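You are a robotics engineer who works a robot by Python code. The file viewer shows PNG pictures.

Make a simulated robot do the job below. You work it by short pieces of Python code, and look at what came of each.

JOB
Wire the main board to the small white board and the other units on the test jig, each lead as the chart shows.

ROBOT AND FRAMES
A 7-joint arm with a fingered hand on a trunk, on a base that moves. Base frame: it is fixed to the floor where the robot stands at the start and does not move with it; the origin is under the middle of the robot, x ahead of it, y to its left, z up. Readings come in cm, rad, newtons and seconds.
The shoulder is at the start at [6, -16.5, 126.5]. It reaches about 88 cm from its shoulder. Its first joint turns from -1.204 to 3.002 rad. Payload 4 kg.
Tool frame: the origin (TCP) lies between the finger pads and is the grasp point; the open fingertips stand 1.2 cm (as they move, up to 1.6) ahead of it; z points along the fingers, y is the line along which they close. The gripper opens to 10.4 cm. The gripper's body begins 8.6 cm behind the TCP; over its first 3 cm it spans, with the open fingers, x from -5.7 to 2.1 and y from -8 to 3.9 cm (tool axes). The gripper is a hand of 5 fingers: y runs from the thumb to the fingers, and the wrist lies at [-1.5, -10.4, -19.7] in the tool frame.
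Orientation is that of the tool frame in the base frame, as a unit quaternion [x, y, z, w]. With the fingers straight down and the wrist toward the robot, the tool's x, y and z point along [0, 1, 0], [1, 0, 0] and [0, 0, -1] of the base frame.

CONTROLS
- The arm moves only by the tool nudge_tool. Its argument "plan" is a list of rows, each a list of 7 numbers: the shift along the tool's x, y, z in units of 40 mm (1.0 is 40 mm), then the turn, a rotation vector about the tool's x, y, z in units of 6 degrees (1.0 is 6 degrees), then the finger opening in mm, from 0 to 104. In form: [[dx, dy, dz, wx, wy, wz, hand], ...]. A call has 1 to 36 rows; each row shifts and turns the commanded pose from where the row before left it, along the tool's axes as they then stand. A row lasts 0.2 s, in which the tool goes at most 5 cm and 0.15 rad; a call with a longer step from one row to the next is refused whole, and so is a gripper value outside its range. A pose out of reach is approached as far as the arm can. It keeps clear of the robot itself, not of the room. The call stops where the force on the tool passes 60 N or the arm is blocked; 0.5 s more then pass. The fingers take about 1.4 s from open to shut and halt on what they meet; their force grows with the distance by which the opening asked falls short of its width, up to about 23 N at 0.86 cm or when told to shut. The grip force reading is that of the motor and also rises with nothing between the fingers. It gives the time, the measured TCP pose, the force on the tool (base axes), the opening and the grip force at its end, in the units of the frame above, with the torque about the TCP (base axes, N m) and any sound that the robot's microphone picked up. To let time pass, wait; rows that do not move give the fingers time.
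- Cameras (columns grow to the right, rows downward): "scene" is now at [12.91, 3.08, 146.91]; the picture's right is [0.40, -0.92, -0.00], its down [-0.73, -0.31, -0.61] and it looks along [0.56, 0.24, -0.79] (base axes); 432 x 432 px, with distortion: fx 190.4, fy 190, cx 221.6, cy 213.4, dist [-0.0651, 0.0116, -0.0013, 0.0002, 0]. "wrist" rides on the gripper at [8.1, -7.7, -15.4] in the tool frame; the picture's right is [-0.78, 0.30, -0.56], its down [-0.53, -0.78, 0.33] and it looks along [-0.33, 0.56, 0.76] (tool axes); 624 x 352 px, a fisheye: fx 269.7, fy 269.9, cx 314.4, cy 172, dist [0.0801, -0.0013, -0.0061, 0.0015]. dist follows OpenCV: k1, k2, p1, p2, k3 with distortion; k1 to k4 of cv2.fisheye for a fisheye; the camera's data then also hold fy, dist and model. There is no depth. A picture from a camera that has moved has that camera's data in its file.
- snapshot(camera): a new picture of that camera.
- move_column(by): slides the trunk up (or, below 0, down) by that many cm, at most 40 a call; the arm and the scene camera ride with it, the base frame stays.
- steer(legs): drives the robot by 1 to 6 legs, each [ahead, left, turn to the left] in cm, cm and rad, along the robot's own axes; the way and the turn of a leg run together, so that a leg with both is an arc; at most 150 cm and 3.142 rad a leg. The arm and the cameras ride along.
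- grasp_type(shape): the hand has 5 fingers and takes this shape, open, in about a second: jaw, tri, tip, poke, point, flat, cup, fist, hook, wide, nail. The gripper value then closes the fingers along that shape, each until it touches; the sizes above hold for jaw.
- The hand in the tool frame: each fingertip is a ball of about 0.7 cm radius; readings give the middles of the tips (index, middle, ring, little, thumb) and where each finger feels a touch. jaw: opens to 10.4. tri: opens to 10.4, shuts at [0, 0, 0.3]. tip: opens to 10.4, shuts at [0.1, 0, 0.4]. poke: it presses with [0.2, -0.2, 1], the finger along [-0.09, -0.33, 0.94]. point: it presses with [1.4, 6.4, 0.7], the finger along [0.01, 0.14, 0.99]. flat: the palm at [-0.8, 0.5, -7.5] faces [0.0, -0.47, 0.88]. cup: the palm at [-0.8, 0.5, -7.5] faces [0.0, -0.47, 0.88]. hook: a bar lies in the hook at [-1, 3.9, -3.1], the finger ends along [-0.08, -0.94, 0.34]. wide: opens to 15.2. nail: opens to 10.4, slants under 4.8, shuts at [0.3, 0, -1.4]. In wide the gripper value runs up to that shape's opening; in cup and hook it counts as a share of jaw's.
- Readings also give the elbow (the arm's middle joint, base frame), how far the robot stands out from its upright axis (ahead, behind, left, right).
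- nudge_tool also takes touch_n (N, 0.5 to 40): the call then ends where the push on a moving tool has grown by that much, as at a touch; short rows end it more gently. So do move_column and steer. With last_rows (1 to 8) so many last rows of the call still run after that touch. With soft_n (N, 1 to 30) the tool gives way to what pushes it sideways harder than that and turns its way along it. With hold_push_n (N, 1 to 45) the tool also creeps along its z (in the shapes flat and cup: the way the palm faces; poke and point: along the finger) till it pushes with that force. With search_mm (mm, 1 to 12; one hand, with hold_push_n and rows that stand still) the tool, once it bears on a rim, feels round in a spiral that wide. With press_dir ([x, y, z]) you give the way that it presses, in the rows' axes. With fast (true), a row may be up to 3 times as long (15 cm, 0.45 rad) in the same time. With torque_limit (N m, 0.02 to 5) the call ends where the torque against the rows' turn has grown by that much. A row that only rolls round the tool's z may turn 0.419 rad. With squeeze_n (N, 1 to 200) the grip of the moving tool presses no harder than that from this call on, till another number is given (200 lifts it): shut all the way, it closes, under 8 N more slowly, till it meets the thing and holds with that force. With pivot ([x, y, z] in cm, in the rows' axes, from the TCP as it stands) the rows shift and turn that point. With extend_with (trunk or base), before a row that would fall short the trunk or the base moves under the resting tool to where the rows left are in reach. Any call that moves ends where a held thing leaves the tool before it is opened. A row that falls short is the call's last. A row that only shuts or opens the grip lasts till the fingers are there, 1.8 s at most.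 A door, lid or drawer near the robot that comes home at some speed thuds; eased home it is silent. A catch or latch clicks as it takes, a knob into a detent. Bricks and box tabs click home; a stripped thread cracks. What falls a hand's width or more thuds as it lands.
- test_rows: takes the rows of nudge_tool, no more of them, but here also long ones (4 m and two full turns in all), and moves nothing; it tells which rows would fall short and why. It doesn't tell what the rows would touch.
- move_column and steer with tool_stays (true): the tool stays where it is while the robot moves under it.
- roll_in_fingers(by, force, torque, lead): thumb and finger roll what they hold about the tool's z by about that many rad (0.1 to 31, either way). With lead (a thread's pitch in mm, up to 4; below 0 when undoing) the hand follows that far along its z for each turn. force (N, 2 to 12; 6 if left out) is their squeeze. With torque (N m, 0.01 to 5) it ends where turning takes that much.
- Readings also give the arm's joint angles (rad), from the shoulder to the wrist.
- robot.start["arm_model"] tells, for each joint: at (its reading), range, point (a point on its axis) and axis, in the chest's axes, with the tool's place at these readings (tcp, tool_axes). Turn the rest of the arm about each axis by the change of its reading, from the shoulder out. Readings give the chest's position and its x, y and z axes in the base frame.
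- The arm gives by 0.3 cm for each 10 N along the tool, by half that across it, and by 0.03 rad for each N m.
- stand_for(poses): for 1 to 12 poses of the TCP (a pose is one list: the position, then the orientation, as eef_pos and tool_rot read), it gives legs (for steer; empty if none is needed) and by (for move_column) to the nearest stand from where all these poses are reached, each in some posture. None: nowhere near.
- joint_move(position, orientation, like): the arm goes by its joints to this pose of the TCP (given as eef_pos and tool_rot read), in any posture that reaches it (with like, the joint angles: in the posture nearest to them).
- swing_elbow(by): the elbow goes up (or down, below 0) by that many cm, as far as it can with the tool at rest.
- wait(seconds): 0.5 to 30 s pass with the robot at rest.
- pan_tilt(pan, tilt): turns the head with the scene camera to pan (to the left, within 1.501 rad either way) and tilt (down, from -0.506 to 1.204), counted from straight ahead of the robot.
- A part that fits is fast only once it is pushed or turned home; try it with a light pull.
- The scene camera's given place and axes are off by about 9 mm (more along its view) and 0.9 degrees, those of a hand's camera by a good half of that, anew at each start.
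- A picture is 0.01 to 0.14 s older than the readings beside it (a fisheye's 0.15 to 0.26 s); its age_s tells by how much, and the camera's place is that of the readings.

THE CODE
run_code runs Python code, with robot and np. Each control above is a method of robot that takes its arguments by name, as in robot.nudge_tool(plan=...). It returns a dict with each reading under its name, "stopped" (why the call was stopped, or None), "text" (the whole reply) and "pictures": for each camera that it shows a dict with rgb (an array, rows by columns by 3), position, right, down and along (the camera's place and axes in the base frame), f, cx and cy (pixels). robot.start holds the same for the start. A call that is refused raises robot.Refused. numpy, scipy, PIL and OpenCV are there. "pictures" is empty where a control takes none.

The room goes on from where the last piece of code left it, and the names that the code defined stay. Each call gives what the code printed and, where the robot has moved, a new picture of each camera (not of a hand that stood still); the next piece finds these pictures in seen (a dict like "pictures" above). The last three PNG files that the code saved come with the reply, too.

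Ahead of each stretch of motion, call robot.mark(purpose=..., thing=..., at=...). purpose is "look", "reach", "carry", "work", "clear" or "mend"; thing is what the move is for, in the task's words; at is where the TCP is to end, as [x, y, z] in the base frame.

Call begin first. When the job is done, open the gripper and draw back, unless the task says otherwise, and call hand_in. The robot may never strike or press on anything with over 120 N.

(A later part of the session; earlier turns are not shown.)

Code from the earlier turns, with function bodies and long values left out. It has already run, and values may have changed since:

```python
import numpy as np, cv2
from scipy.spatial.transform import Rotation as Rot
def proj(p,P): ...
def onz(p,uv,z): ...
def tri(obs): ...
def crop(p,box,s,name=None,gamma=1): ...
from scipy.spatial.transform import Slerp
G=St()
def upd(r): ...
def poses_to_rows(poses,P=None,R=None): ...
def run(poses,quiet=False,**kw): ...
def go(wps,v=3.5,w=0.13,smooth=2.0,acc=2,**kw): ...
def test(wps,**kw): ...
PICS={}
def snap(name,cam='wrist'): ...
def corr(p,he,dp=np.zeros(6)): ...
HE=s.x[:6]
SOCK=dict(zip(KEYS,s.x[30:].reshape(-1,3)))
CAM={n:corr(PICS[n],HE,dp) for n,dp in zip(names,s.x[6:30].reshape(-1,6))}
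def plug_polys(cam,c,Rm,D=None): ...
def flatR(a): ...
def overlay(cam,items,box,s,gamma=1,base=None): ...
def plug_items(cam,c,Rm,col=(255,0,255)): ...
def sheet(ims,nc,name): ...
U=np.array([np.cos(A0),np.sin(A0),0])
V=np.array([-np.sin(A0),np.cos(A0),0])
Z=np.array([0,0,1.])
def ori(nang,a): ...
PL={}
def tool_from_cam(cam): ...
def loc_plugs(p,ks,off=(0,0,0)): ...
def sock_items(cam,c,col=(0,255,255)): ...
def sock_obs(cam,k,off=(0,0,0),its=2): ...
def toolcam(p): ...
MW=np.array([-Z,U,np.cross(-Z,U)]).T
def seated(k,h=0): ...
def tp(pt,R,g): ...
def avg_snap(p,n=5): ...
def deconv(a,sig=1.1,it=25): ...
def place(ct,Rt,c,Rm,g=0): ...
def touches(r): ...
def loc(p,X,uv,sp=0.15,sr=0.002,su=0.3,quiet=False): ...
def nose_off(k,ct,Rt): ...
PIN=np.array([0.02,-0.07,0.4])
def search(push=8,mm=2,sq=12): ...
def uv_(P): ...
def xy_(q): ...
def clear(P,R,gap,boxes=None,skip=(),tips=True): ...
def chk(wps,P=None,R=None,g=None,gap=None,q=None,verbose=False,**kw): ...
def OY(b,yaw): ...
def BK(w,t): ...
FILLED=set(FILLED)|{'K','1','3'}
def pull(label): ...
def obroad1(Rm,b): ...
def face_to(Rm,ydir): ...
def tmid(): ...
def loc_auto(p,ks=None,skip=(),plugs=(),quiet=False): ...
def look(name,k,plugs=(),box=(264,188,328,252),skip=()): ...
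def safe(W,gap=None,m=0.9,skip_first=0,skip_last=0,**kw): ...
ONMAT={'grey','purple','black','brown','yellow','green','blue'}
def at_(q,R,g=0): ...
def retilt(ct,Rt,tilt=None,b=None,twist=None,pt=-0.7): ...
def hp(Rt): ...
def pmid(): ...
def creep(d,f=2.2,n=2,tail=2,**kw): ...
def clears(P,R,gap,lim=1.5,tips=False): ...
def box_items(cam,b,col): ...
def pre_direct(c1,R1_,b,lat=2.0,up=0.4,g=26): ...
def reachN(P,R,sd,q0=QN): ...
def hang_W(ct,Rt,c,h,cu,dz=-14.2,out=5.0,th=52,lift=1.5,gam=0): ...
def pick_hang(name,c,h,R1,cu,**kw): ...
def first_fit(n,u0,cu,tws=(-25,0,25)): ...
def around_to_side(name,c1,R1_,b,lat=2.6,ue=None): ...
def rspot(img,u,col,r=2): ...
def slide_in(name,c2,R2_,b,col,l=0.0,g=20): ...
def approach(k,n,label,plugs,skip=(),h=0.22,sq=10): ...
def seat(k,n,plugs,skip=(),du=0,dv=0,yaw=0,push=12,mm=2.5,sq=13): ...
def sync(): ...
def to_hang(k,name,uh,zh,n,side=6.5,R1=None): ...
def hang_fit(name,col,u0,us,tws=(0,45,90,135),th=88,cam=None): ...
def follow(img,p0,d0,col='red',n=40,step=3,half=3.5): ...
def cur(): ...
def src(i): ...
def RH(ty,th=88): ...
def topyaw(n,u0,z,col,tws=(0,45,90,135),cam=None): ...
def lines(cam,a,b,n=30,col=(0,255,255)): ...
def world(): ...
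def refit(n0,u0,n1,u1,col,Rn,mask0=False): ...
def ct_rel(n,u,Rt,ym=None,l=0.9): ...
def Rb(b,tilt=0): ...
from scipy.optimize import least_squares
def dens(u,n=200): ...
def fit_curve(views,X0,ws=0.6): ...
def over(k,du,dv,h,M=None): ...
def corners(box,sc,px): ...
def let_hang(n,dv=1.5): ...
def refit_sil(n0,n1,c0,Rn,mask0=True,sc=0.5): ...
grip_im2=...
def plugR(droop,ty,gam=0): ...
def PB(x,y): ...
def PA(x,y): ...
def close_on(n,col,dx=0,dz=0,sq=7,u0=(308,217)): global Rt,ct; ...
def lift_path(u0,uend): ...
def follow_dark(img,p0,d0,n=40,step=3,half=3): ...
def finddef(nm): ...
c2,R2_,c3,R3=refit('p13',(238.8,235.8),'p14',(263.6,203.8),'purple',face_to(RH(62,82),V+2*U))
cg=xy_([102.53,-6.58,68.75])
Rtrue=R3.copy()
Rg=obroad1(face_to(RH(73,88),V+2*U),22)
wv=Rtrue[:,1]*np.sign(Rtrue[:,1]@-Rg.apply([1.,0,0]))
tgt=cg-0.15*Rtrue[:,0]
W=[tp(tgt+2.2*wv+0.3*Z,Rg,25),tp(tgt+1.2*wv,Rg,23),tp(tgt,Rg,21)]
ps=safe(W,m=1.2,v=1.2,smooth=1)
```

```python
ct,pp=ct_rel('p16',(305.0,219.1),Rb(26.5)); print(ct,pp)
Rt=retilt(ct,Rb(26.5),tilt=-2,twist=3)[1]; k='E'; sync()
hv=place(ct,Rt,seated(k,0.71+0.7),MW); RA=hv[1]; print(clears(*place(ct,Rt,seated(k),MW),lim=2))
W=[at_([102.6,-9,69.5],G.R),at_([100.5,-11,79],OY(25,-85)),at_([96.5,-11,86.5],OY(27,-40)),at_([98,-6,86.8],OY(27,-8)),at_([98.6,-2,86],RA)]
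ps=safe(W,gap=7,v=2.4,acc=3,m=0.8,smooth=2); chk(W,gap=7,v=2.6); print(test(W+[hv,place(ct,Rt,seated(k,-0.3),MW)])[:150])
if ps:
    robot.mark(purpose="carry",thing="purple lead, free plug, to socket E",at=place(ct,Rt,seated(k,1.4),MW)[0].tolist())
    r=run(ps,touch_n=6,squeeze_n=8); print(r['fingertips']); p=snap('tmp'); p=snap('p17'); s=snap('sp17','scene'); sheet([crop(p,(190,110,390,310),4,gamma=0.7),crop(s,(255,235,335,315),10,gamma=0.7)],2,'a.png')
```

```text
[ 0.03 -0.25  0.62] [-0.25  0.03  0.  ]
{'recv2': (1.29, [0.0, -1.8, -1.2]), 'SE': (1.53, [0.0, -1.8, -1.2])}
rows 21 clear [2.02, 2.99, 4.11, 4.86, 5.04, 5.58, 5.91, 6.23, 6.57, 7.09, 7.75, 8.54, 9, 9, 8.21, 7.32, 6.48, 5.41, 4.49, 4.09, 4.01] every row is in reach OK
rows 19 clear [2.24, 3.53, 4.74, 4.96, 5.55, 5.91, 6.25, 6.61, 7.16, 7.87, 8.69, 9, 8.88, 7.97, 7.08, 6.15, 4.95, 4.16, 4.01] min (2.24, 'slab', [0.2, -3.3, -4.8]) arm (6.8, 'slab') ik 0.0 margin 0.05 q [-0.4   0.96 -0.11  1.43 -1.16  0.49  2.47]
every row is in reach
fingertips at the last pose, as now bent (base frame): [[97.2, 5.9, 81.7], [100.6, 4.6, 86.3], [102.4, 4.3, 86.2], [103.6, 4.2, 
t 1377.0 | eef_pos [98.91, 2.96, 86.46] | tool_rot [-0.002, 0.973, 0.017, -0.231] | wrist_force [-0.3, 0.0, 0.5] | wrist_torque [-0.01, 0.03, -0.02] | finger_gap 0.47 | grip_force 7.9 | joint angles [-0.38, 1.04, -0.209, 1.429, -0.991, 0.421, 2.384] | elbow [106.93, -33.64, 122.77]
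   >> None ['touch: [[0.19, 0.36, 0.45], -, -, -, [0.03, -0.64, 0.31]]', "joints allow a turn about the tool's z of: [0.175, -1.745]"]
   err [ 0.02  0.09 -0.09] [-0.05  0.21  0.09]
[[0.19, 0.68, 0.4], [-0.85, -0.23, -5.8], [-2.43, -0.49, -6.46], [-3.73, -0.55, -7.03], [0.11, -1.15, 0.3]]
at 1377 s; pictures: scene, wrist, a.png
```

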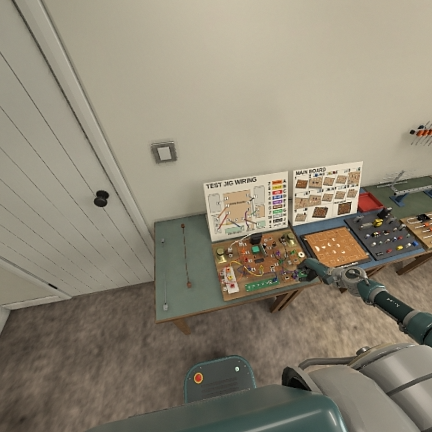

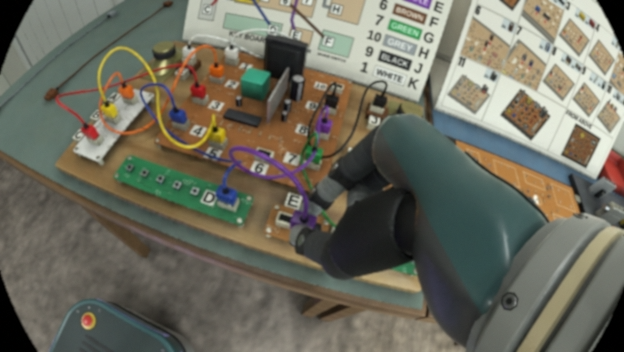

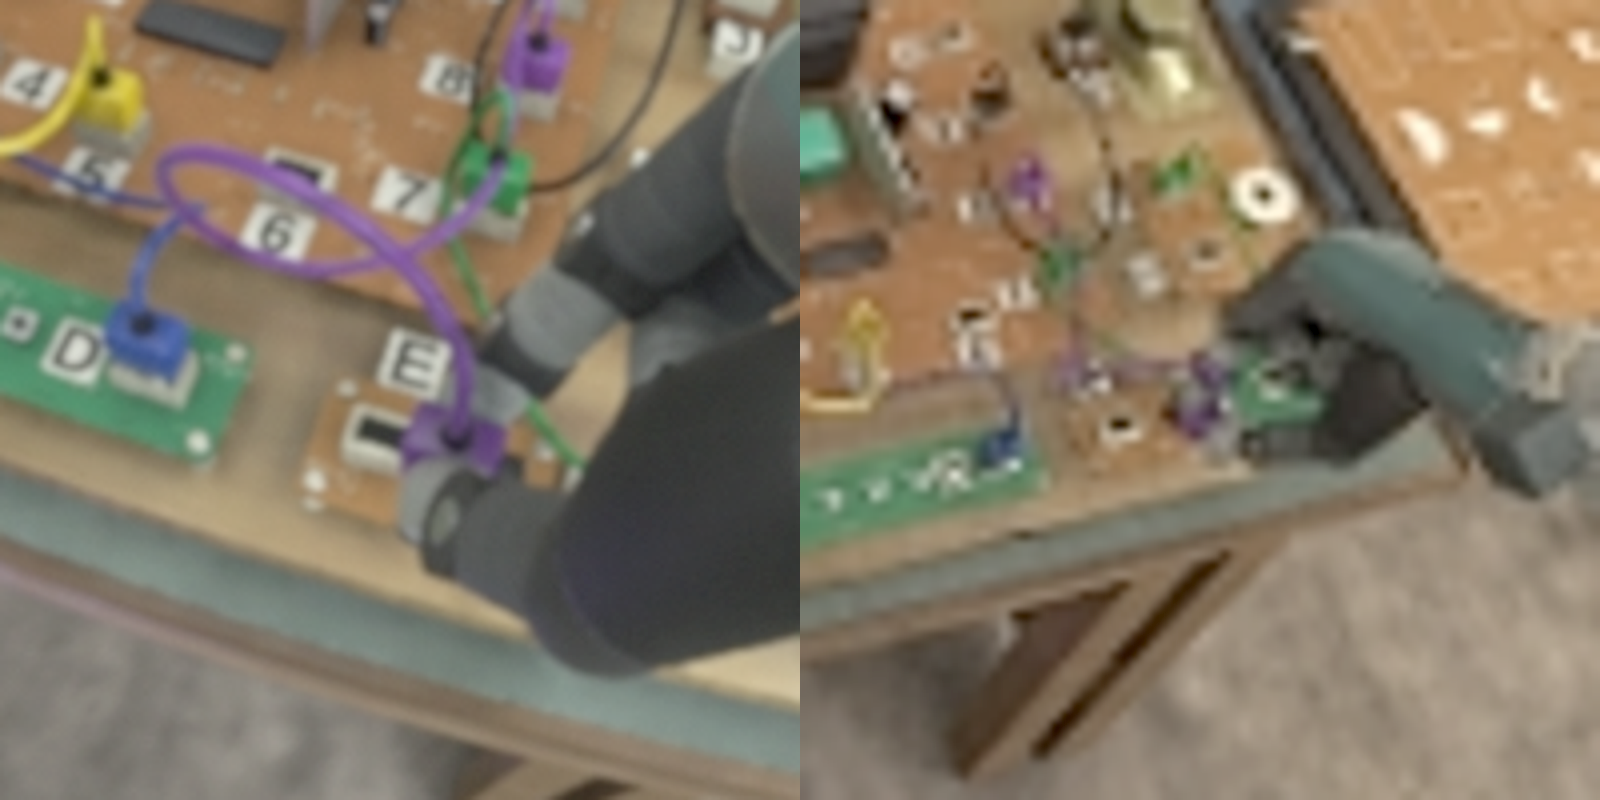

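```python
sync(); W=[at_([97.8,-0.3,84.3],RA),hv]; ps=safe(W,gap=7,v=1.3,acc=2,m=0.8,smooth=1.2)
if ps:
    r=run(ps,touch_n=4); print(r['fingertips']); p=snap('tmp'); p=look('p18',k,plugs=[],box=(264,184,344,264),skip=['6'])
```

```text
rows 5 clear [3.72, 3.13, 2.24, 1.65, 1.38] every row is in reach OK
t 1379.2 | eef_pos [97.51, 5.06, 83.7] | tool_rot [-0.002, 0.973, 0.016, -0.229] | wrist_force [-0.3, -0.3, -0.7] | wrist_torque [0.0, -0.02, 0.0] | finger_gap 0.47 | grip_force 7.8 | joint angles [-0.225, 0.972, -0.332, 1.333, -1.056, 0.417, 2.398] | elbow [105.49, -31.25, 120.16]
   >> None ['touch: [[0.18, 0.27, 0.39], -, -, -, [0.06, -0.68, 0.26]]', "joints allow a turn about the tool's z of: [0.175, -1.222]"]
   err [ 0.06 -0.04 -0.08] [-0.16 -0.01  0.11]
[[0.19, 0.68, 0.4], [-0.85, -0.23, -5.8], [-2.43, -0.49, -6.46], [-3.73, -0.55, -7.03], [0.11, -1.15, 0.3]]
loc d [0. 0. 0.] None
nose [-0.03 -0.12  0.61] pinch over socket [ 0.02 -0.08  2.3 ]
at 1379 s; pictures: scene, wrist, a.png
```

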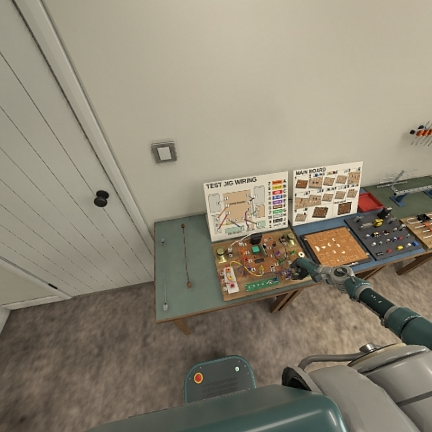

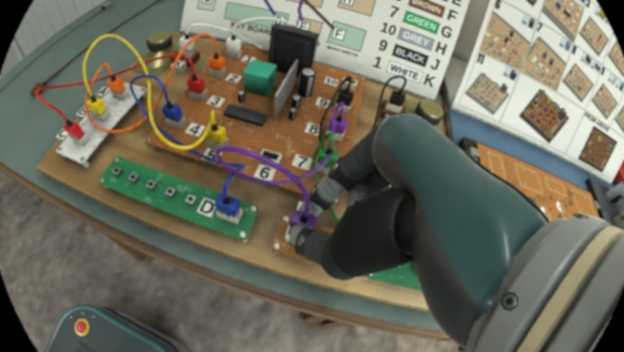

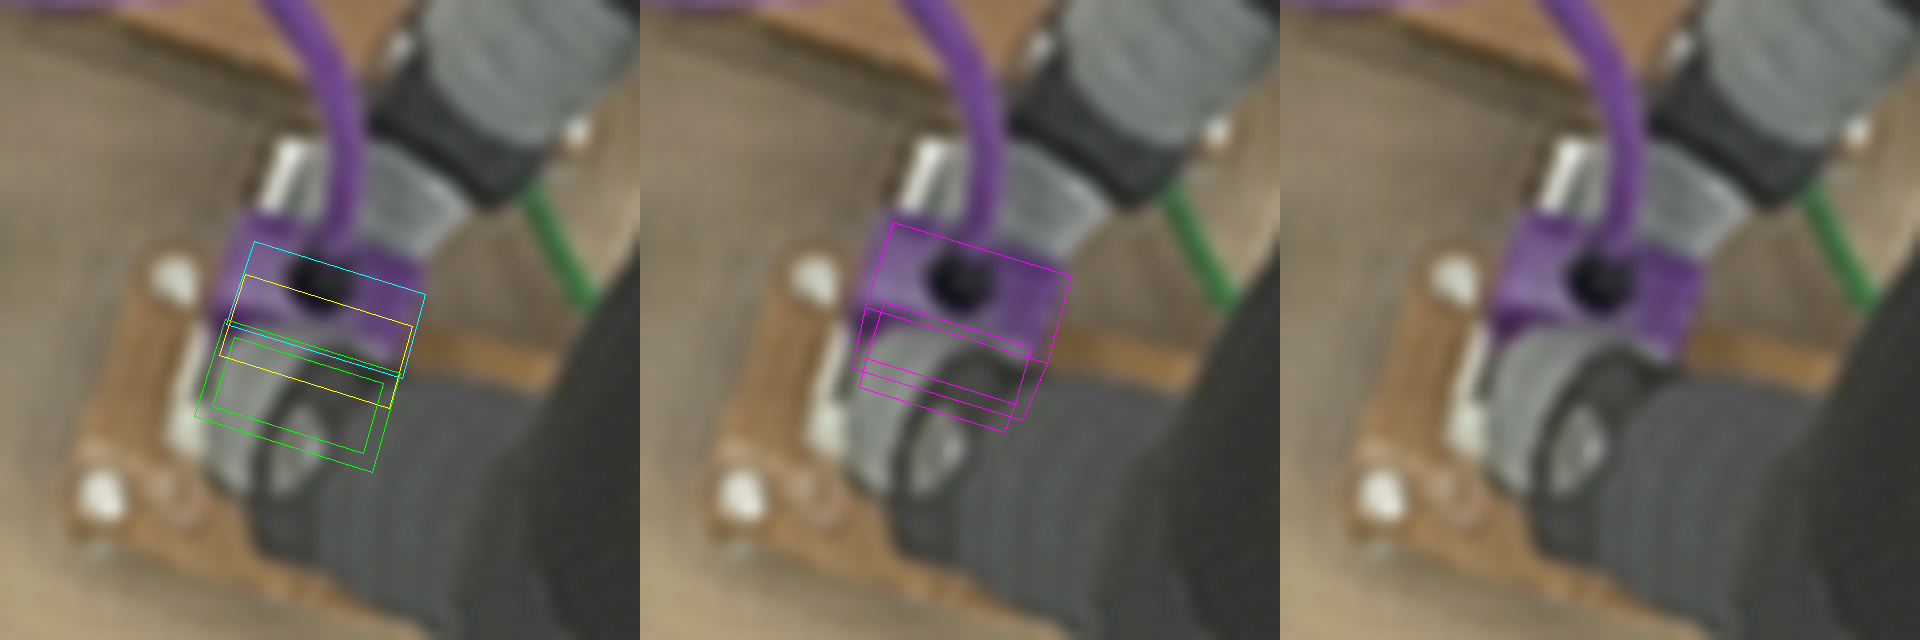

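```python
def bright_spot(img,u,r=3):
    g=img.astype(np.float32).min(2); x,y=int(round(u[0])),int(round(u[1]))
    if x<r+3 or y<r+3 or x>g.shape[1]-r-4 or y>g.shape[0]-r-4: return None,0
    for it in range(3):
        a=g[y-r:y+r+1,x-r:x+r+1]
        if a.shape!=(2*r+1,2*r+1): return None,0
        bg=np.percentile(a,25); w=np.maximum(a-(bg+0.35*(a.max()-bg)),0); yy,xx=np.mgrid[-r:r+1,-r:r+1]; res=np.array([x+np.sum(w*xx)/w.sum(),y+np.sum(w*yy)/w.sum()]); x,y=int(round(res[0])),int(round(res[1]))
    return res,a.max()-bg
CAM['p0']=loc_auto(PICS['p0']); CAM['p9']=loc_auto(PICS['p9'],ks=['6','E'])
views=[n for n in ['g9','g10','g11','g17','g18','g19','g20','p0','p10','p11','p12','k9','k10','k11','k16','k17','k18','k19','b15','y22'] if n in CAM]; print(views)
seeds={'kFL':(79.1,-1.0),'kBL':(79.1,1.6),'kFR':(93.6,-1.0),'kBR':(93.6,1.7),'rFL':(95.6,-1.2),'rBL':(95.6,1.6),'rFR':(100.7,-1.2),'rBR':(100.7,1.6),'mFR':(99.6,4.6),'mBR':(99.6,23.5),'nFL':(102.9,5.2),'nBL':(102.9,12.6),'nFR':(110,5.2),'nBR':(110,12.6),'sBL':(102.9,2.5),'sFL':(102.9,-1)}
c18=CAM['p18']; print({n:uv_(onz(c18,[u_],80.35))[0].round(2).tolist() for n,u_ in dict(kBL=(113,163),kFL=(104,186),kBR=(253,213),kFR=(241,234),rBL=(285.5,219),rFL=(276.7,246)).items()})
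sheet([overlay(CAM[n],[((255,0,255),proj(CAM[n],xy_([a,b,80.35]))) for a,b in seeds.values()],bx_,4,0.8) for n,bx_ in (('p0',(30,210,340,352)),('p18',(80,130,390,272)))],1,'a.png')
```

```text
loc d [ 0.04  0.04 -0.06] {'E': 0.1, 'H': 0.1}
loc d [ 0.14  0.01 -0.03] {'E': 0.0}
['g9', 'g10', 'g11', 'g17', 'g18', 'g19', 'g20', 'p0', 'p10', 'p11', 'p12', 'k9', 'k10', 'k11', 'k16', 'k17', 'k18', 'k19', 'y22']
{'kBL': [78.7, 0.89, 80.35], 'kFL': [79.44, -1.5, 80.35], 'kBR': [93.1, 1.01, 80.35], 'kFR': [92.86, -1.01, 80.35], 'rBL': [95.76, 1.39, 80.35], 'rFL': [95.8, -1.02, 80.35]}
at 1379 s; pictures: a.png
```

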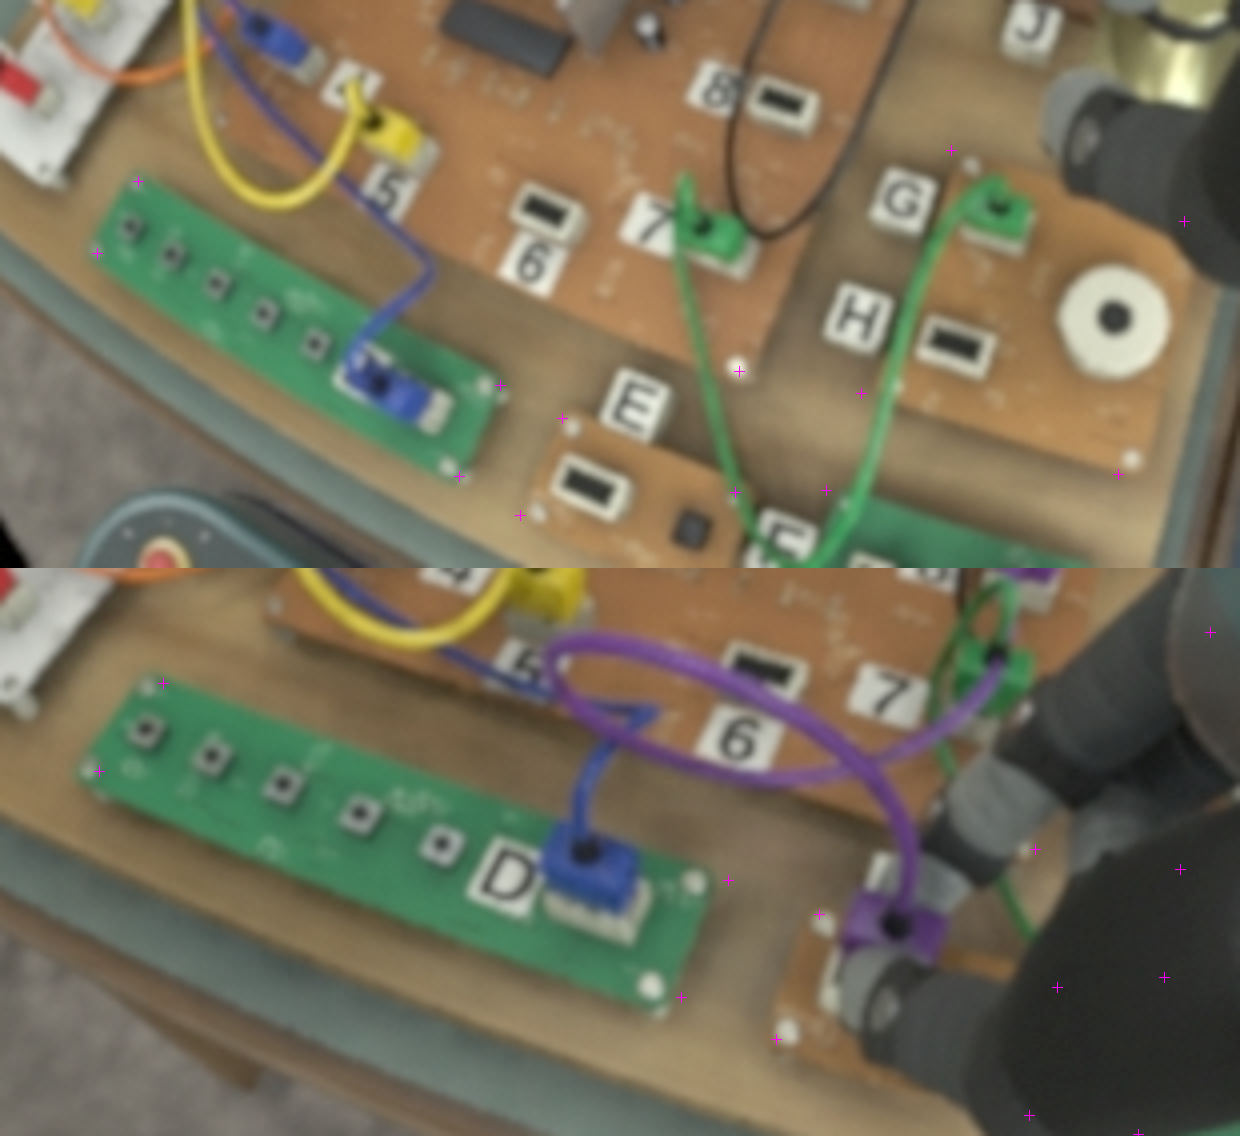

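```python
px=dict(kBR=(151.2,306.2),kFR=(142,326.5),rBL=(173,316.5),rFL=(164.2,338),mFR=(214.2,301.8),nBL=(272.8,251.2),nFR=(312.8,324.5),nFL=(254,306))
LM={}
for n,u_ in px.items():
    X=onz(CAM['p0'],[u_],80.35)[0]
    for it in range(3):
        ob=[]
        for v in views:
            cm=CAM[v]; up=proj(cm,X)[0]; b_,ctr=bright_spot(PICS[v]['rgb'],up,3)
            if b_ is not None and ctr>45 and np.linalg.norm(b_-up)<(2.5,1.5,0.9)[it]: ob.append((cm,b_))
        if len(ob)<2: break
        s_=least_squares(lambda X_:np.r_[np.concatenate([proj(cm,X_)[0]-b_ for cm,b_ in ob]),(X_[2]-80.33)/0.1],X,loss='soft_l1',f_scale=0.4); X=s_.x
    LM[n]=X; print(n,uv_(X),len(ob),np.round(np.std(s_.fun),2))
def loc_lm(p,names=None,quiet=False,tol=5,socks=()):
    img=avg_snap(p,3) if p is PICS.get('_cur') else p['rgb']; cam=corr(p,HE,np.r_[0.12,0,0,0,0,0])
    for tl in (tol,1.8):
        ob={}
        for n in names or LM:
            up=proj(cam,LM[n])[0]; b_,ctr=bright_spot(img,up,4 if tl>2 else 3)
            if b_ is not None and ctr>45 and np.linalg.norm(b_-up)<tl: ob[n]=b_
        X=[LM[n] for n in ob]; uv=list(ob.values())
        if tl<2:
            for k_ in socks:
                v=sock_obs(cam,k_,its=2); ob[k_]=v[0]; X.append(SOCK[k_]); uv.append(v[0])
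        cam=loc(p,X,uv,sp=0.2,sr=0.003,quiet=True)
    if not quiet: print('loc d',cam['position']-corr(p,HE)['position'],dict(zip(ob,np.linalg.norm(proj(cam,X)-np.array(uv),axis=1).round(1).tolist())))
    return cam
def look2(name,k,names,box=(272,192,336,256),socks=()):
    p=snap(name); PICS['_cur']=p; cam=loc_lm(p,names,socks=socks); CAM[name]=cam; G.P,G.R=tool_from_cam(cam); print('nose',nose_off(k,ct,Rt),'pinch over socket',uv_(G.P+G.R.apply(tmid())-SOCK[k]))
    d=deconv(avg_snap(p,3),it=10); tc=toolcam(p); bk=np.array([BK(w_,t_) for w_,t_ in [(-1,-1),(1,-1),(1,1),(-1,1)]])@MW.T
    ex=[((255,255,0),proj(cam,seated(k)+bk)),((0,255,255),proj(cam,seated(k,0.71)+bk))]+sock_items(cam,SOCK[k],(0,255,0))
    sheet([overlay(cam,ex,box,8,0.7,base=d),overlay(cam,[((255,0,255),uv) for l,uv in plug_polys(tc,ct,Rt) if l>1],box,8,0.7,base=d),crop(d,box,8,gamma=0.7)],3,'a.png'); return p
p=look2('p18',k,['kBR','kFR','rBL','rFL'],box=(264,184,344,264)); print(ct_rel('p18',(304.0,219.2),Rt),ct)
```

```text
kBR [93.19  1.47 80.26] 8 0.41
kFR [93.2  -0.94 80.26] 8 0.4
rBL [95.97  1.5  80.33] 7 0.07
rFL [96.   -0.94 80.27] 8 0.35
mFR [99.5   4.7  80.33] 4 0.04
nBL [103.59  12.35  80.33] 9 0.17
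nFR [110.27   5.67  80.32] 3 0.19
nFL [103.63   5.71  80.3 ] 6 0.31
loc d [ 0.22  0.03 -0.01] {'kBR': 0.1, 'kFR': 0.3, 'rBL': 0.5, 'rFL': 0.2}
nose [ 0.2  -0.09  0.6 ] pinch over socket [ 0.24 -0.05  2.3 ]
(array([ 0.  , -0.23,  0.82]), array([-0.48,  0.08,  0.02])) [ 0.03 -0.25  0.62]
at 1379 s; pictures: a.png
```

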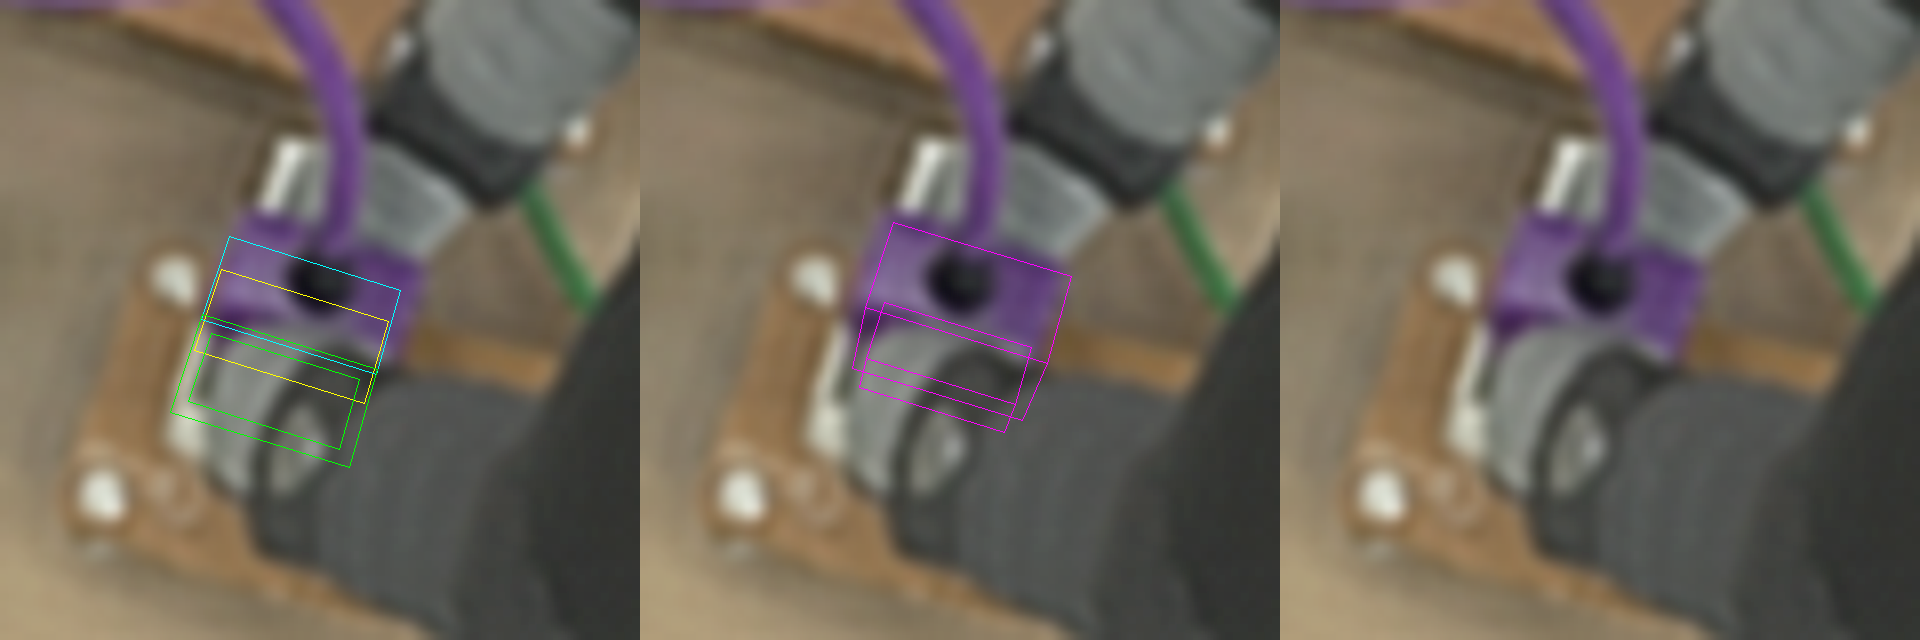

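```python
ct=np.array([0.06,-0.22,0.7]); LN=['kBR','kFR','rBL','rFL']
def approach2(k,n,label,names,h=0.22,sq=10,socks=()):
    w1=place(ct,Rt,seated(k,0.71+h),MW)
    robot.mark(purpose="work",thing=label,at=place(ct,Rt,seated(k),MW)[0].tolist())
    r=go([w1],v=0.6,w=0.08,acc=1,squeeze_n=sq); print(r['fingertips'])
    p=snap('tmp'); return look2(n,k,names,socks=socks)
def seat2(k,n,names,du=0,dv=0,yaw=0,push=12,mm=2.5,sq=13,socks=()):
    P0,R0_=np.array(G.r['eef_pos']),Rot.from_quat(G.r['tool_rot']); G.P,G.R=P0,R0_; c_=P0+R0_.apply(ct); Q=Rot.from_rotvec(np.radians(yaw)*Z)
    P1=c_+Q.apply(P0-c_)+du*U+dv*V; ps=[(P1-0.03*Z,Q*R0_,0)]+[(P1-(0.03+0.08*i)*Z,Q*R0_,0) for i in range(1,11)]
    r=upd(robot.nudge_tool(plan=poses_to_rows(ps),touch_n=2.5)); print('down',r['eef_pos'],r['wrist_force'],r['stopped'] is not None)
    r=search(push,mm,sq); p=snap('tmp'); look2(n,k,names,socks=socks); return 'snap' in r['text']
p=approach2(k,'p19',"purple lead, plug into socket E",LN)
```

```text
t 1380.1 | eef_pos [97.44, 5.14, 83.22] | tool_rot [-0.002, 0.973, 0.016, -0.229] | wrist_force [-0.4, -1.3, -0.1] | wrist_torque [0.01, -0.01, -0.02] | finger_gap 0.34 | grip_force 10.1 | joint angles [-0.216, 0.96, -0.335, 1.319, -1.058, 0.419, 2.389] | elbow [105.26, -30.96, 119.8]
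   >> None ['touch: [[0.12, 0.28, 0.4], -, -, -, [0.12, -0.69, 0.38]]', "joints allow a turn about the tool's z of: [0.175, -1.222]"]
   err [-0.08  0.07 -0.14] [-0.16 -0.01  0.11]
[[0.12, 0.72, 0.42], [-0.85, -0.23, -5.8], [-2.43, -0.49, -6.46], [-3.73, -0.55, -7.03], [0.01, -1.16, 0.25]]
loc d [ 0.   -0.02 -0.08] {'kBR': 0.1, 'kFR': 0.2, 'rBL': 0.3, 'rFL': 0.1}
nose [0.06 0.05 0.14] pinch over socket [0.14 0.06 1.83]
at 1380 s; pictures: scene, wrist, a.png
```

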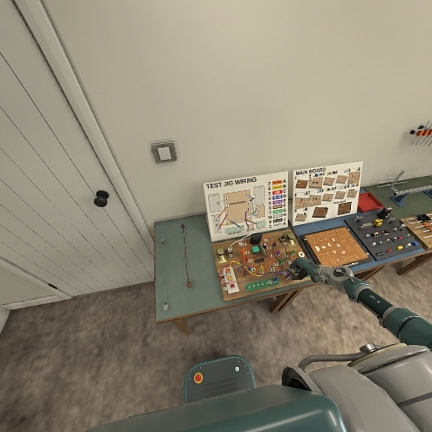

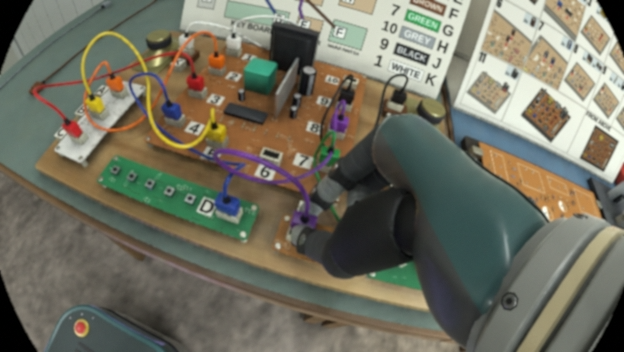

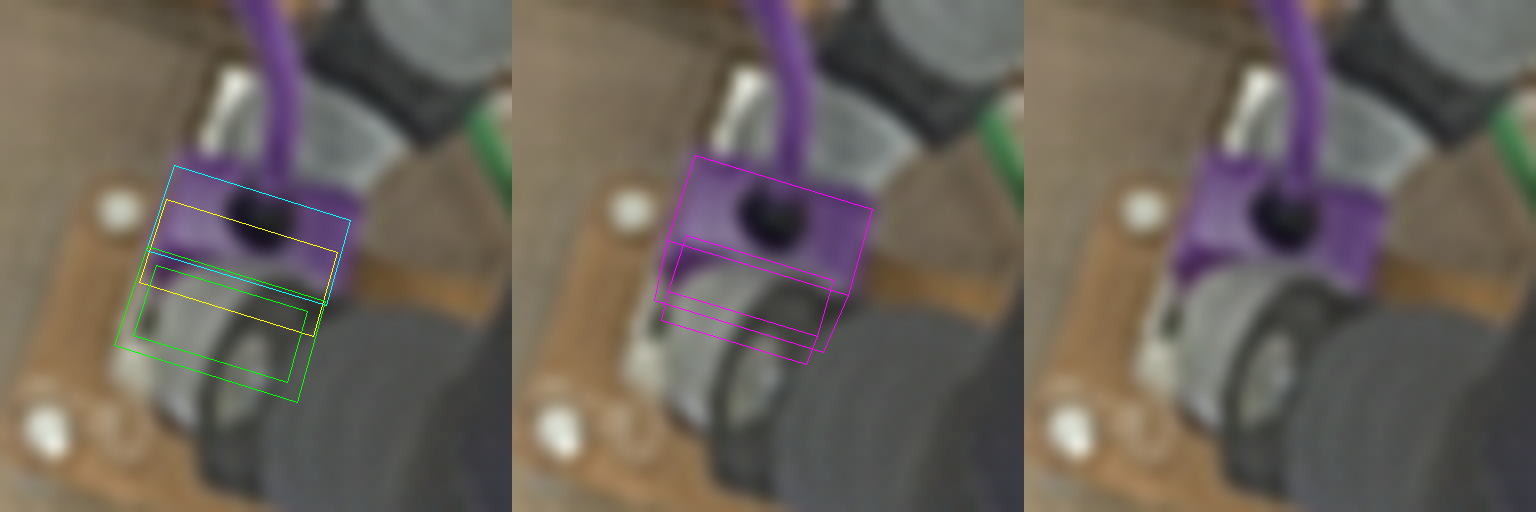

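```python
ok=seat2(k,'p20',LN,du=-0.11,dv=-0.06); print(ok)
```

```text
down [97.29, 5.1, 82.86] [0.1, 0.6, -0.1] True
t 1390.5 | eef_pos [97.52, 5.17, 82.03] | tool_rot [0.008, 0.967, 0.022, -0.252] | wrist_force [-0.8, -1.3, 4.4] | wrist_torque [-0.03, -0.02, -0.02] | finger_gap 0.5 | grip_force 12.9 | joint angles [-0.194, 0.894, -0.3, 1.225, -0.99, 0.492, 2.292] | elbow [103.56, -31.23, 118.07]
   >> stopped in row 6: it sank and bears again, or is held from two sides; the commanded pose is now the measured one ['mean force: [-0.92, 1.3, 5.71]', 'touch: [[0.39, 0.17, 0.36], -, -, -, [0.23, -0.71, 0.29]]', "joints allow a turn about the tool's z of: [0.175, -1.047]", 'the tool went since the first touch: [0.02, 0.09, -0.66]', 'heard: snap', 'stopped in row 6: it sank and bears again, or is held from two sides; the commanded pose is now the measured one']
[[0.47, 0.66, 0.42], [-0.85, -0.23, -5.8], [-2.43, -0.49, -6.46], [-3.73, -0.55, -7.03], [0.21, -1.26, 0.16]]
loc d [ 0.04 -0.04 -0.01] {'kBR': 0.4, 'kFR': 0.3, 'rBL': 0.3, 'rFL': 0.2}
nose [ 0.11  0.   -1.15] pinch over socket [ 0.13 -0.07  0.69]
True
at 1391 s; pictures: scene, wrist, a.png
```

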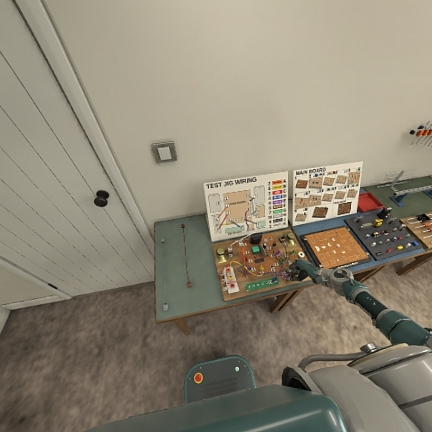

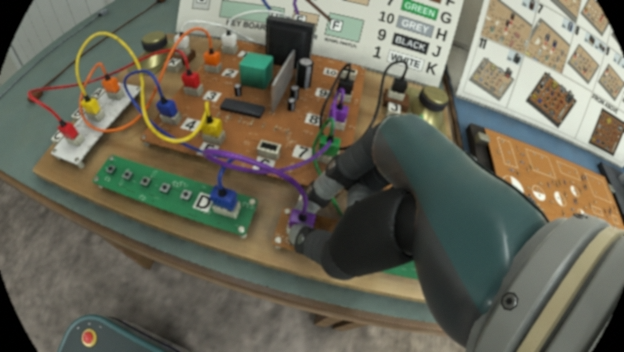

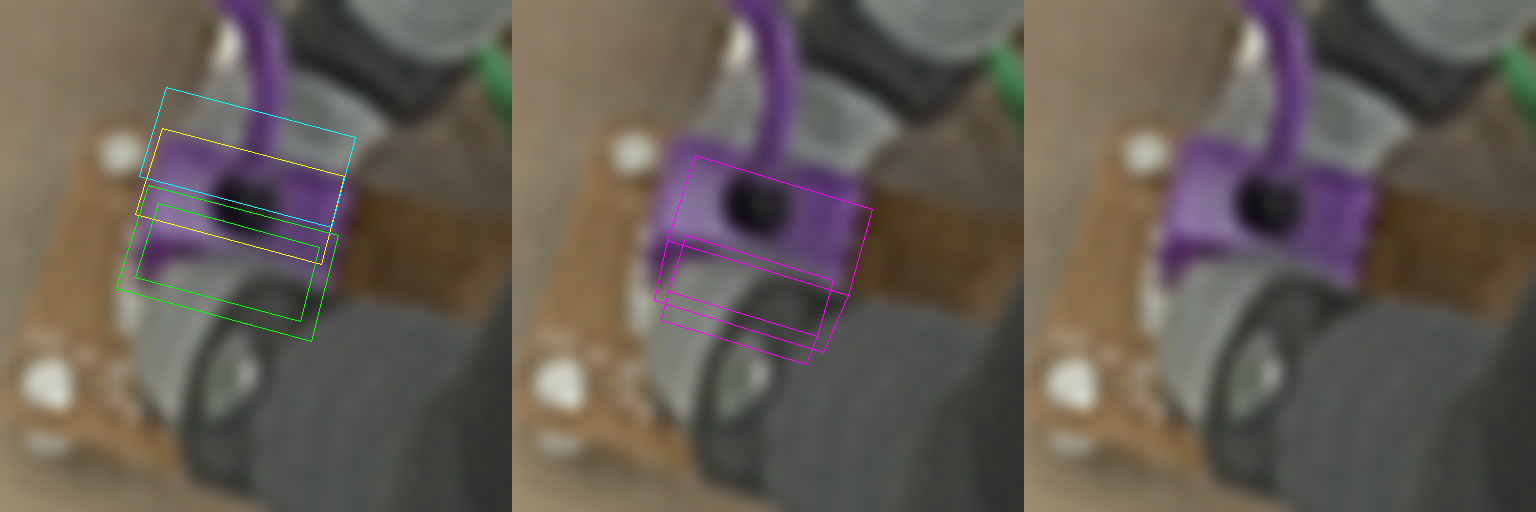

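```python
FILLED.add(k); sync(); r=pull('purple lead, plug in socket E')
held=r['wrist_force'][2]<-2; sync()
name='grey'; c,h=PL[name]; R1=ori(h,18); hov=tp(c+np.array([0,0.6,2.2]),R1,23); sl=Slerp([0,1],Rot.concatenate([G.R,R1]))
W0=[(G.P+1.8*Z+0.9*U,G.R,15),(G.P+6*Z+2*U-0.8*V,G.R,16),(xy_([96,-3,95]),sl(0.15),18)]
W=[(xy_([72,-4,98]),sl(0.65),22),(xy_([49,0,88]),sl(0.97),23),hov]
G.g=14; ps=safe(W0,m=0.3,skip_first=2,v=2.4); G.g=0
w0=tp(c+0.35*Z,R1,14); ct_=R1.inv().apply(c-w0[0]); Rt_=R1.inv().as_matrix()@flatR(h); cu=45.6
WH=hang_W(ct_,Rt_,c,h,cu); side=tp(xy_([cu,-7.1,63.55]),obroad1(face_to(RH(-3,89),V),22),20); print(test(W0+W+[w0]+WH+[side])[:300])
if ps and held:
    robot.mark(purpose="clear",thing="purple lead, plug in socket E",at=W0[-1][0].tolist())
    r=run([(G.P,G.R,14)],quiet=True); r=run(ps,touch_n=5); sync()
    p=snap('tmp'); p=snap('e0'); s=snap('se0','scene'); sheet([crop(p,(180,80,400,270),4,gamma=0.7),crop(s,(230,215,320,300),9,gamma=0.7)],2,'a.png')
```

```text
t 1391.9 | eef_pos [97.54, 5.14, 82.24] | tool_rot [0.008, 0.968, 0.02, -0.25] | wrist_force [-1.0, 1.1, -6.3] | wrist_torque [0.06, -0.04, -0.05] | finger_gap 0.44 | grip_force 12.9 | joint angles [-0.206, 0.906, -0.302, 1.248, -0.99, 0.475, 2.302] | elbow [104.24, -31.19, 118.28]
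   >> None ['touch: [[0.37, 0.15, 0.38], -, -, -, [0.12, -0.72, 0.35]]', "joints allow a turn about the tool's z of: [0.175, -1.047]"]
rows 9 clear [-0.29, 0.19, 2.08, 4.03, 5.81, 7.54, 9, 9, 9] every row is in reach OK
every row is in reach
fingertips at the last pose, as now bent (base frame): [[45.5, -4.0, 63.8], [49.1, -4.9, 69.0], [50.9, -5.2, 69.1], [52.2, -5.3, 69.1], [45.9, -6.0, 63.7]]
t 1400.0 | eef_pos [96.05, 1.61, 95.1] | tool_rot [-0.114, 0.965, -0.003, -0.237] | wrist_force [0.8, 0.1, 0.4] | wrist_torque [0.01, 0.0, 0.01] | finger_gap 1.85 | grip_force 0.1 | joint angles [-0.635, 1.274, -0.014, 1.679, -0.845, 0.482, 2.327] | elbow [110.18, -32.9, 130.94]
   >> None ["joints allow a turn about the tool's z of: [0.349, -5.76]"]
   err [0.02 0.1  0.1 ] [-0.15 -0.11 -0.03]
at 1400 s; pictures: scene, wrist, a.png
```

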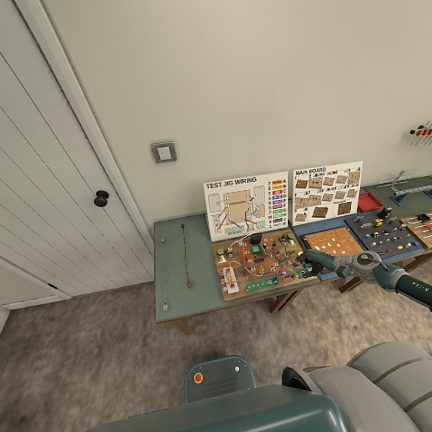

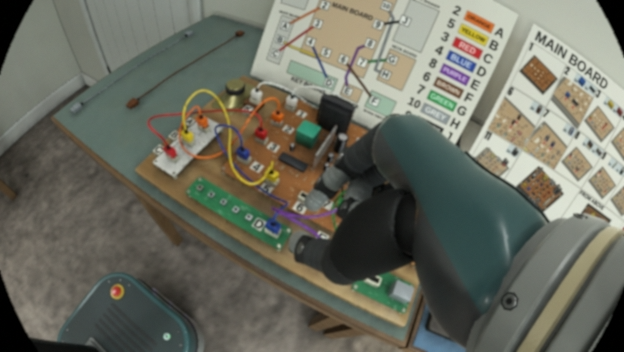

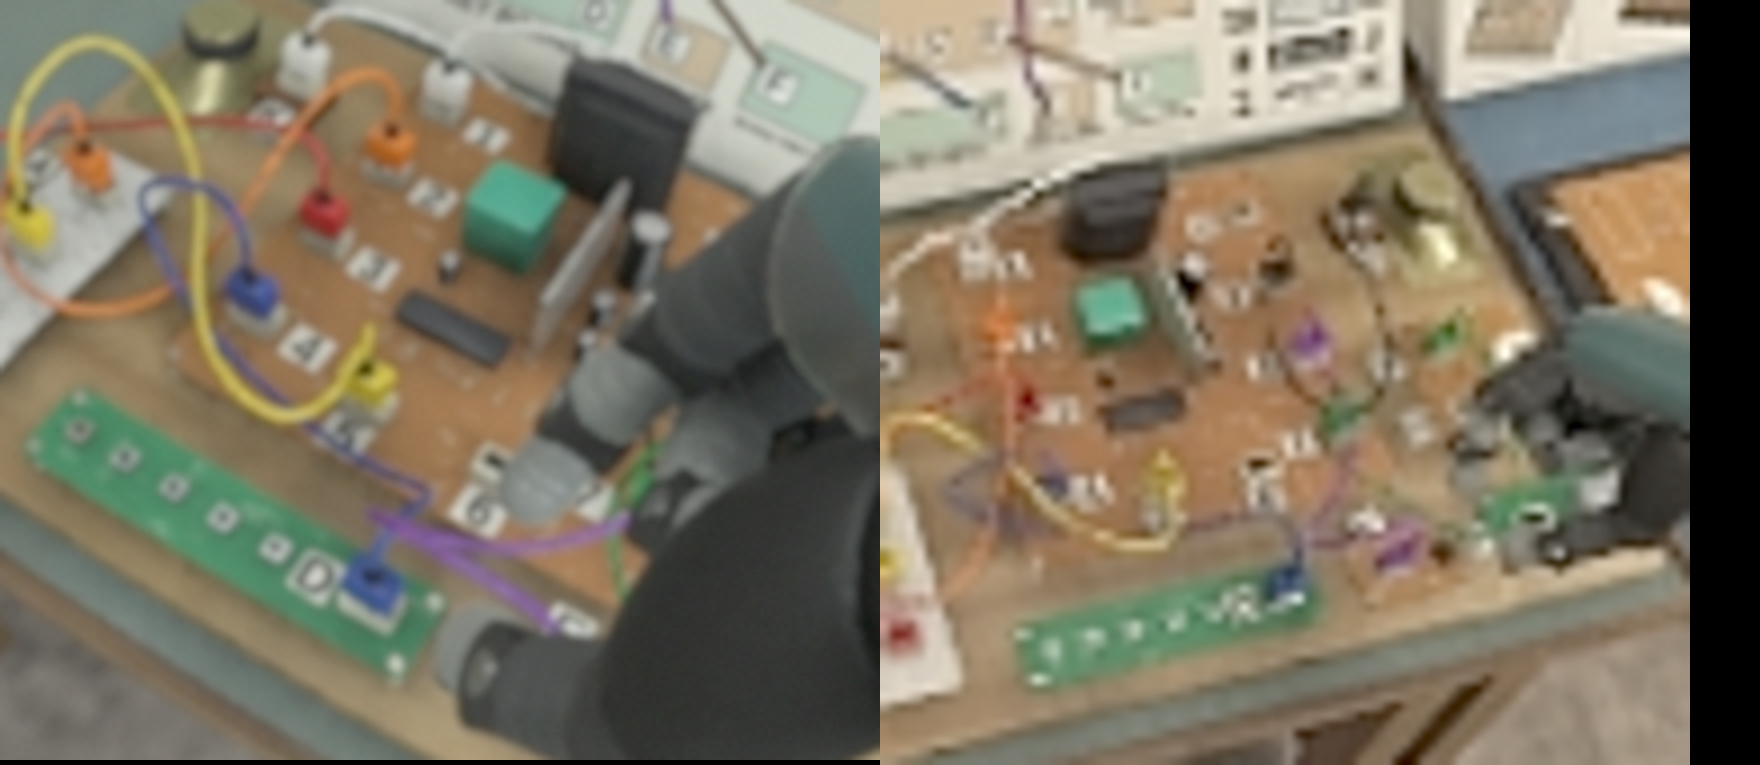

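```python
ps=safe(W,m=0.9); chk(W)
if ps:
    robot.mark(purpose="reach",thing="grey lead, near plug",at=tp(c+0.45*Z,R1,0)[0].tolist())
    r=run(ps,touch_n=8); print(r['fingertips'])
    p=snap('tmp'); p=snap('e1'); cam,ob=loc_plugs(p,['grey']); CAM['e1']=cam
    print('tool by cam',tool_from_cam(cam)[0]-G.P,{k_:(proj(cam,PL[k_][0])[0]-ob[k_]).round(1) for k_ in ob})
    overlay(cam,sum([plug_items(cam,PL[k_][0],flatR(PL[k_][1])) for k_ in ob],[]),(240,140,380,280),7).save('a.png')
```

```text
rows 19 clear [9, 9, 9, 9, 9, 9, 9, 9, 9, 9, 9, 9, 9, 9, 9, 6.54, 3.82, 1.78, 1.13] every row is in reach OK
rows 19 clear [9, 9, 9, 9, 9, 9, 9, 9, 9, 9, 9, 9, 9, 9, 9, 6.54, 3.82, 1.78, 1.13] min (1.13, 'Pgrey', [0.0, -2.0, 0.4]) arm (15.1, 'Pbrown') ik 0.0 margin 0.35 q [ 0.59 -0.04 -1.07  0.81 -1.84  1.08  2.07]
t 1423.5 | eef_pos [44.35, 3.54, 81.16] | tool_rot [0.719, -0.677, 0.113, 0.106] | wrist_force [-1.1, -0.3, -0.5] | wrist_torque [-0.02, 0.02, -0.02] | finger_gap 2.37 | grip_force 0.1 | joint angles [0.592, -0.007, -1.098, 0.873, -1.834, 1.066, 2.117] | elbow [75.63, -9.52, 111.88]
   >> None ["joints allow a turn about the tool's z of: [0.698, -0.349]"]
   err [-0.19  0.04  0.07] [ 0.17 -0.02 -0.41]
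[[0.01, 1.82, 0.36], [-0.89, -0.36, -4.66], [-2.44, -0.68, -5.51], [-3.53, -0.76, -6.2], [0.02, -1.87, 0.29]]
loc n 1 d [ 0.19  0.11 -0.05] [ 0.02 -0.03 -0.01]
tool by cam [ 0.26 -0.07  0.03] {'grey': array([0. , 0.1])}
at 1423 s; pictures: scene, wrist, a.png
```

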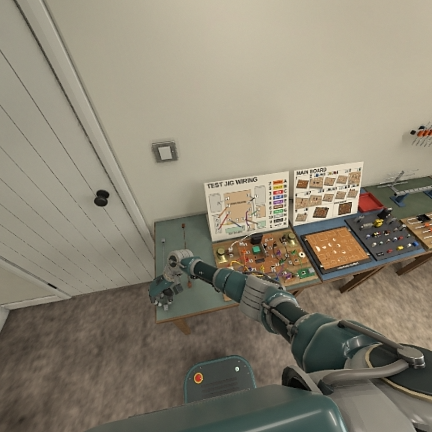

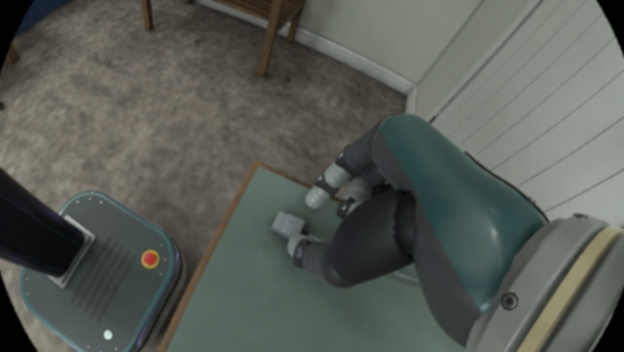

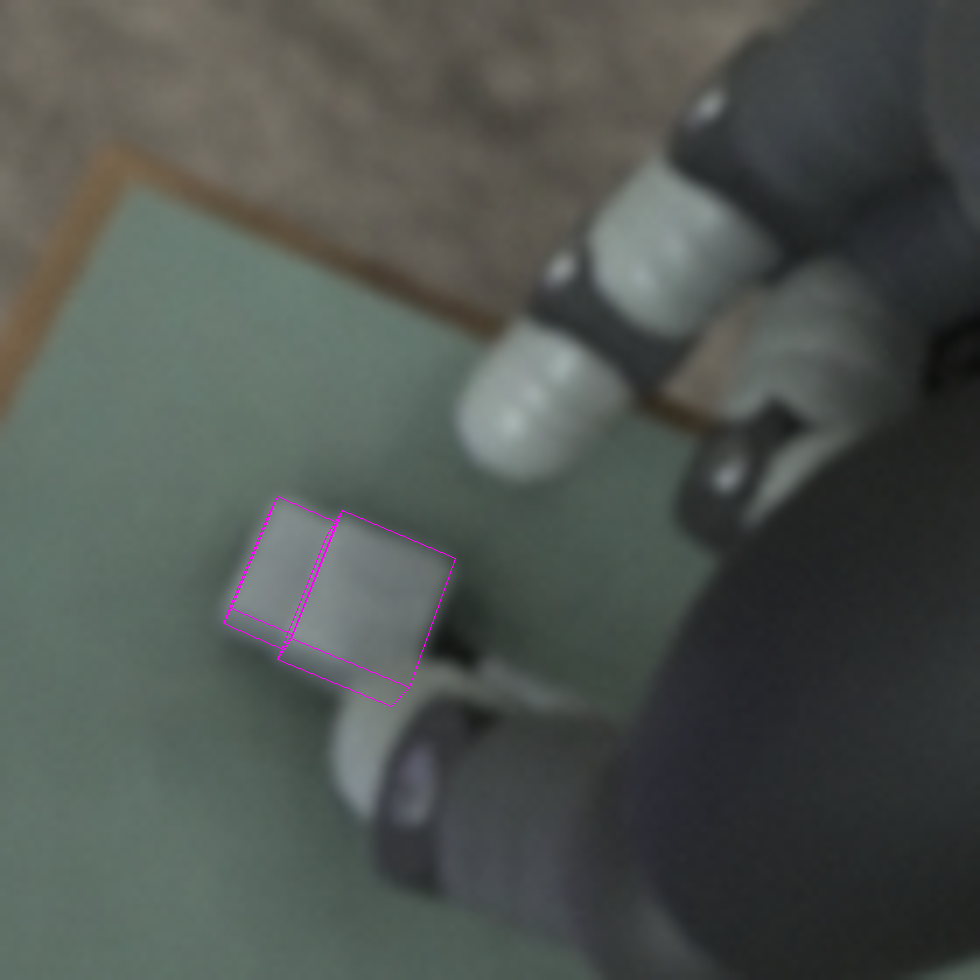

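```python
G.P,G.R=tool_from_cam(cam); ONMAT.discard('grey'); cu=45.6
r=pick_hang(name,c,h,R1,cu)
if r:
    s=snap('se2','scene'); p=snap('tmp'); p=snap('e2'); sheet([crop(p,(230,150,390,290),5,gamma=0.7),crop(s,(140,215,250,355),5,gamma=0.7)],2,'b.png'); print(touches(r))
```

```text
touch [44.35, 2.9, 79.26] [0.9, -1.7, 2.2] [None, None, None, None, [-0.49, -1.99, 1.13]]
pinch 1.07 6.8 [[0.09, 0.68, 0.39], None, None, None, [-0.07, -1.01, 0.5]]
rows 13 clear [0.33, 1.01, 1.21, 1.01, 2.04, 3.34, 3.63, 3.48, 3.5, 3.64, 3.75, 4.46, 4.76] every row is in reach OK
t 1430.4 | eef_pos [45.81, -7.49, 64.89] | tool_rot [0.694, -0.658, -0.212, -0.201] | wrist_force [-0.3, -0.3, -0.1] | wrist_torque [0.01, 0.03, 0.0] | finger_gap 1.0 | grip_force 2.9 | joint angles [0.007, -0.026, -1.005, 0.77, -2.611, -0.056, 1.782] | elbow [74.93, -27.65, 106.16]
   >> None ['touch: [[0.08, 0.77, 0.38], -, -, -, [-0.11, -0.84, 0.41]]', "joints allow a turn about the tool's z of: [0.524, -1.222]"]
   err [ 0.04  0.03 -0.04] [-0.03  0.2   0.33]
[[0.08, 0.77, 0.38], None, None, None, [-0.11, -0.84, 0.41]]
at 1430 s; pictures: scene, wrist, b.png
```

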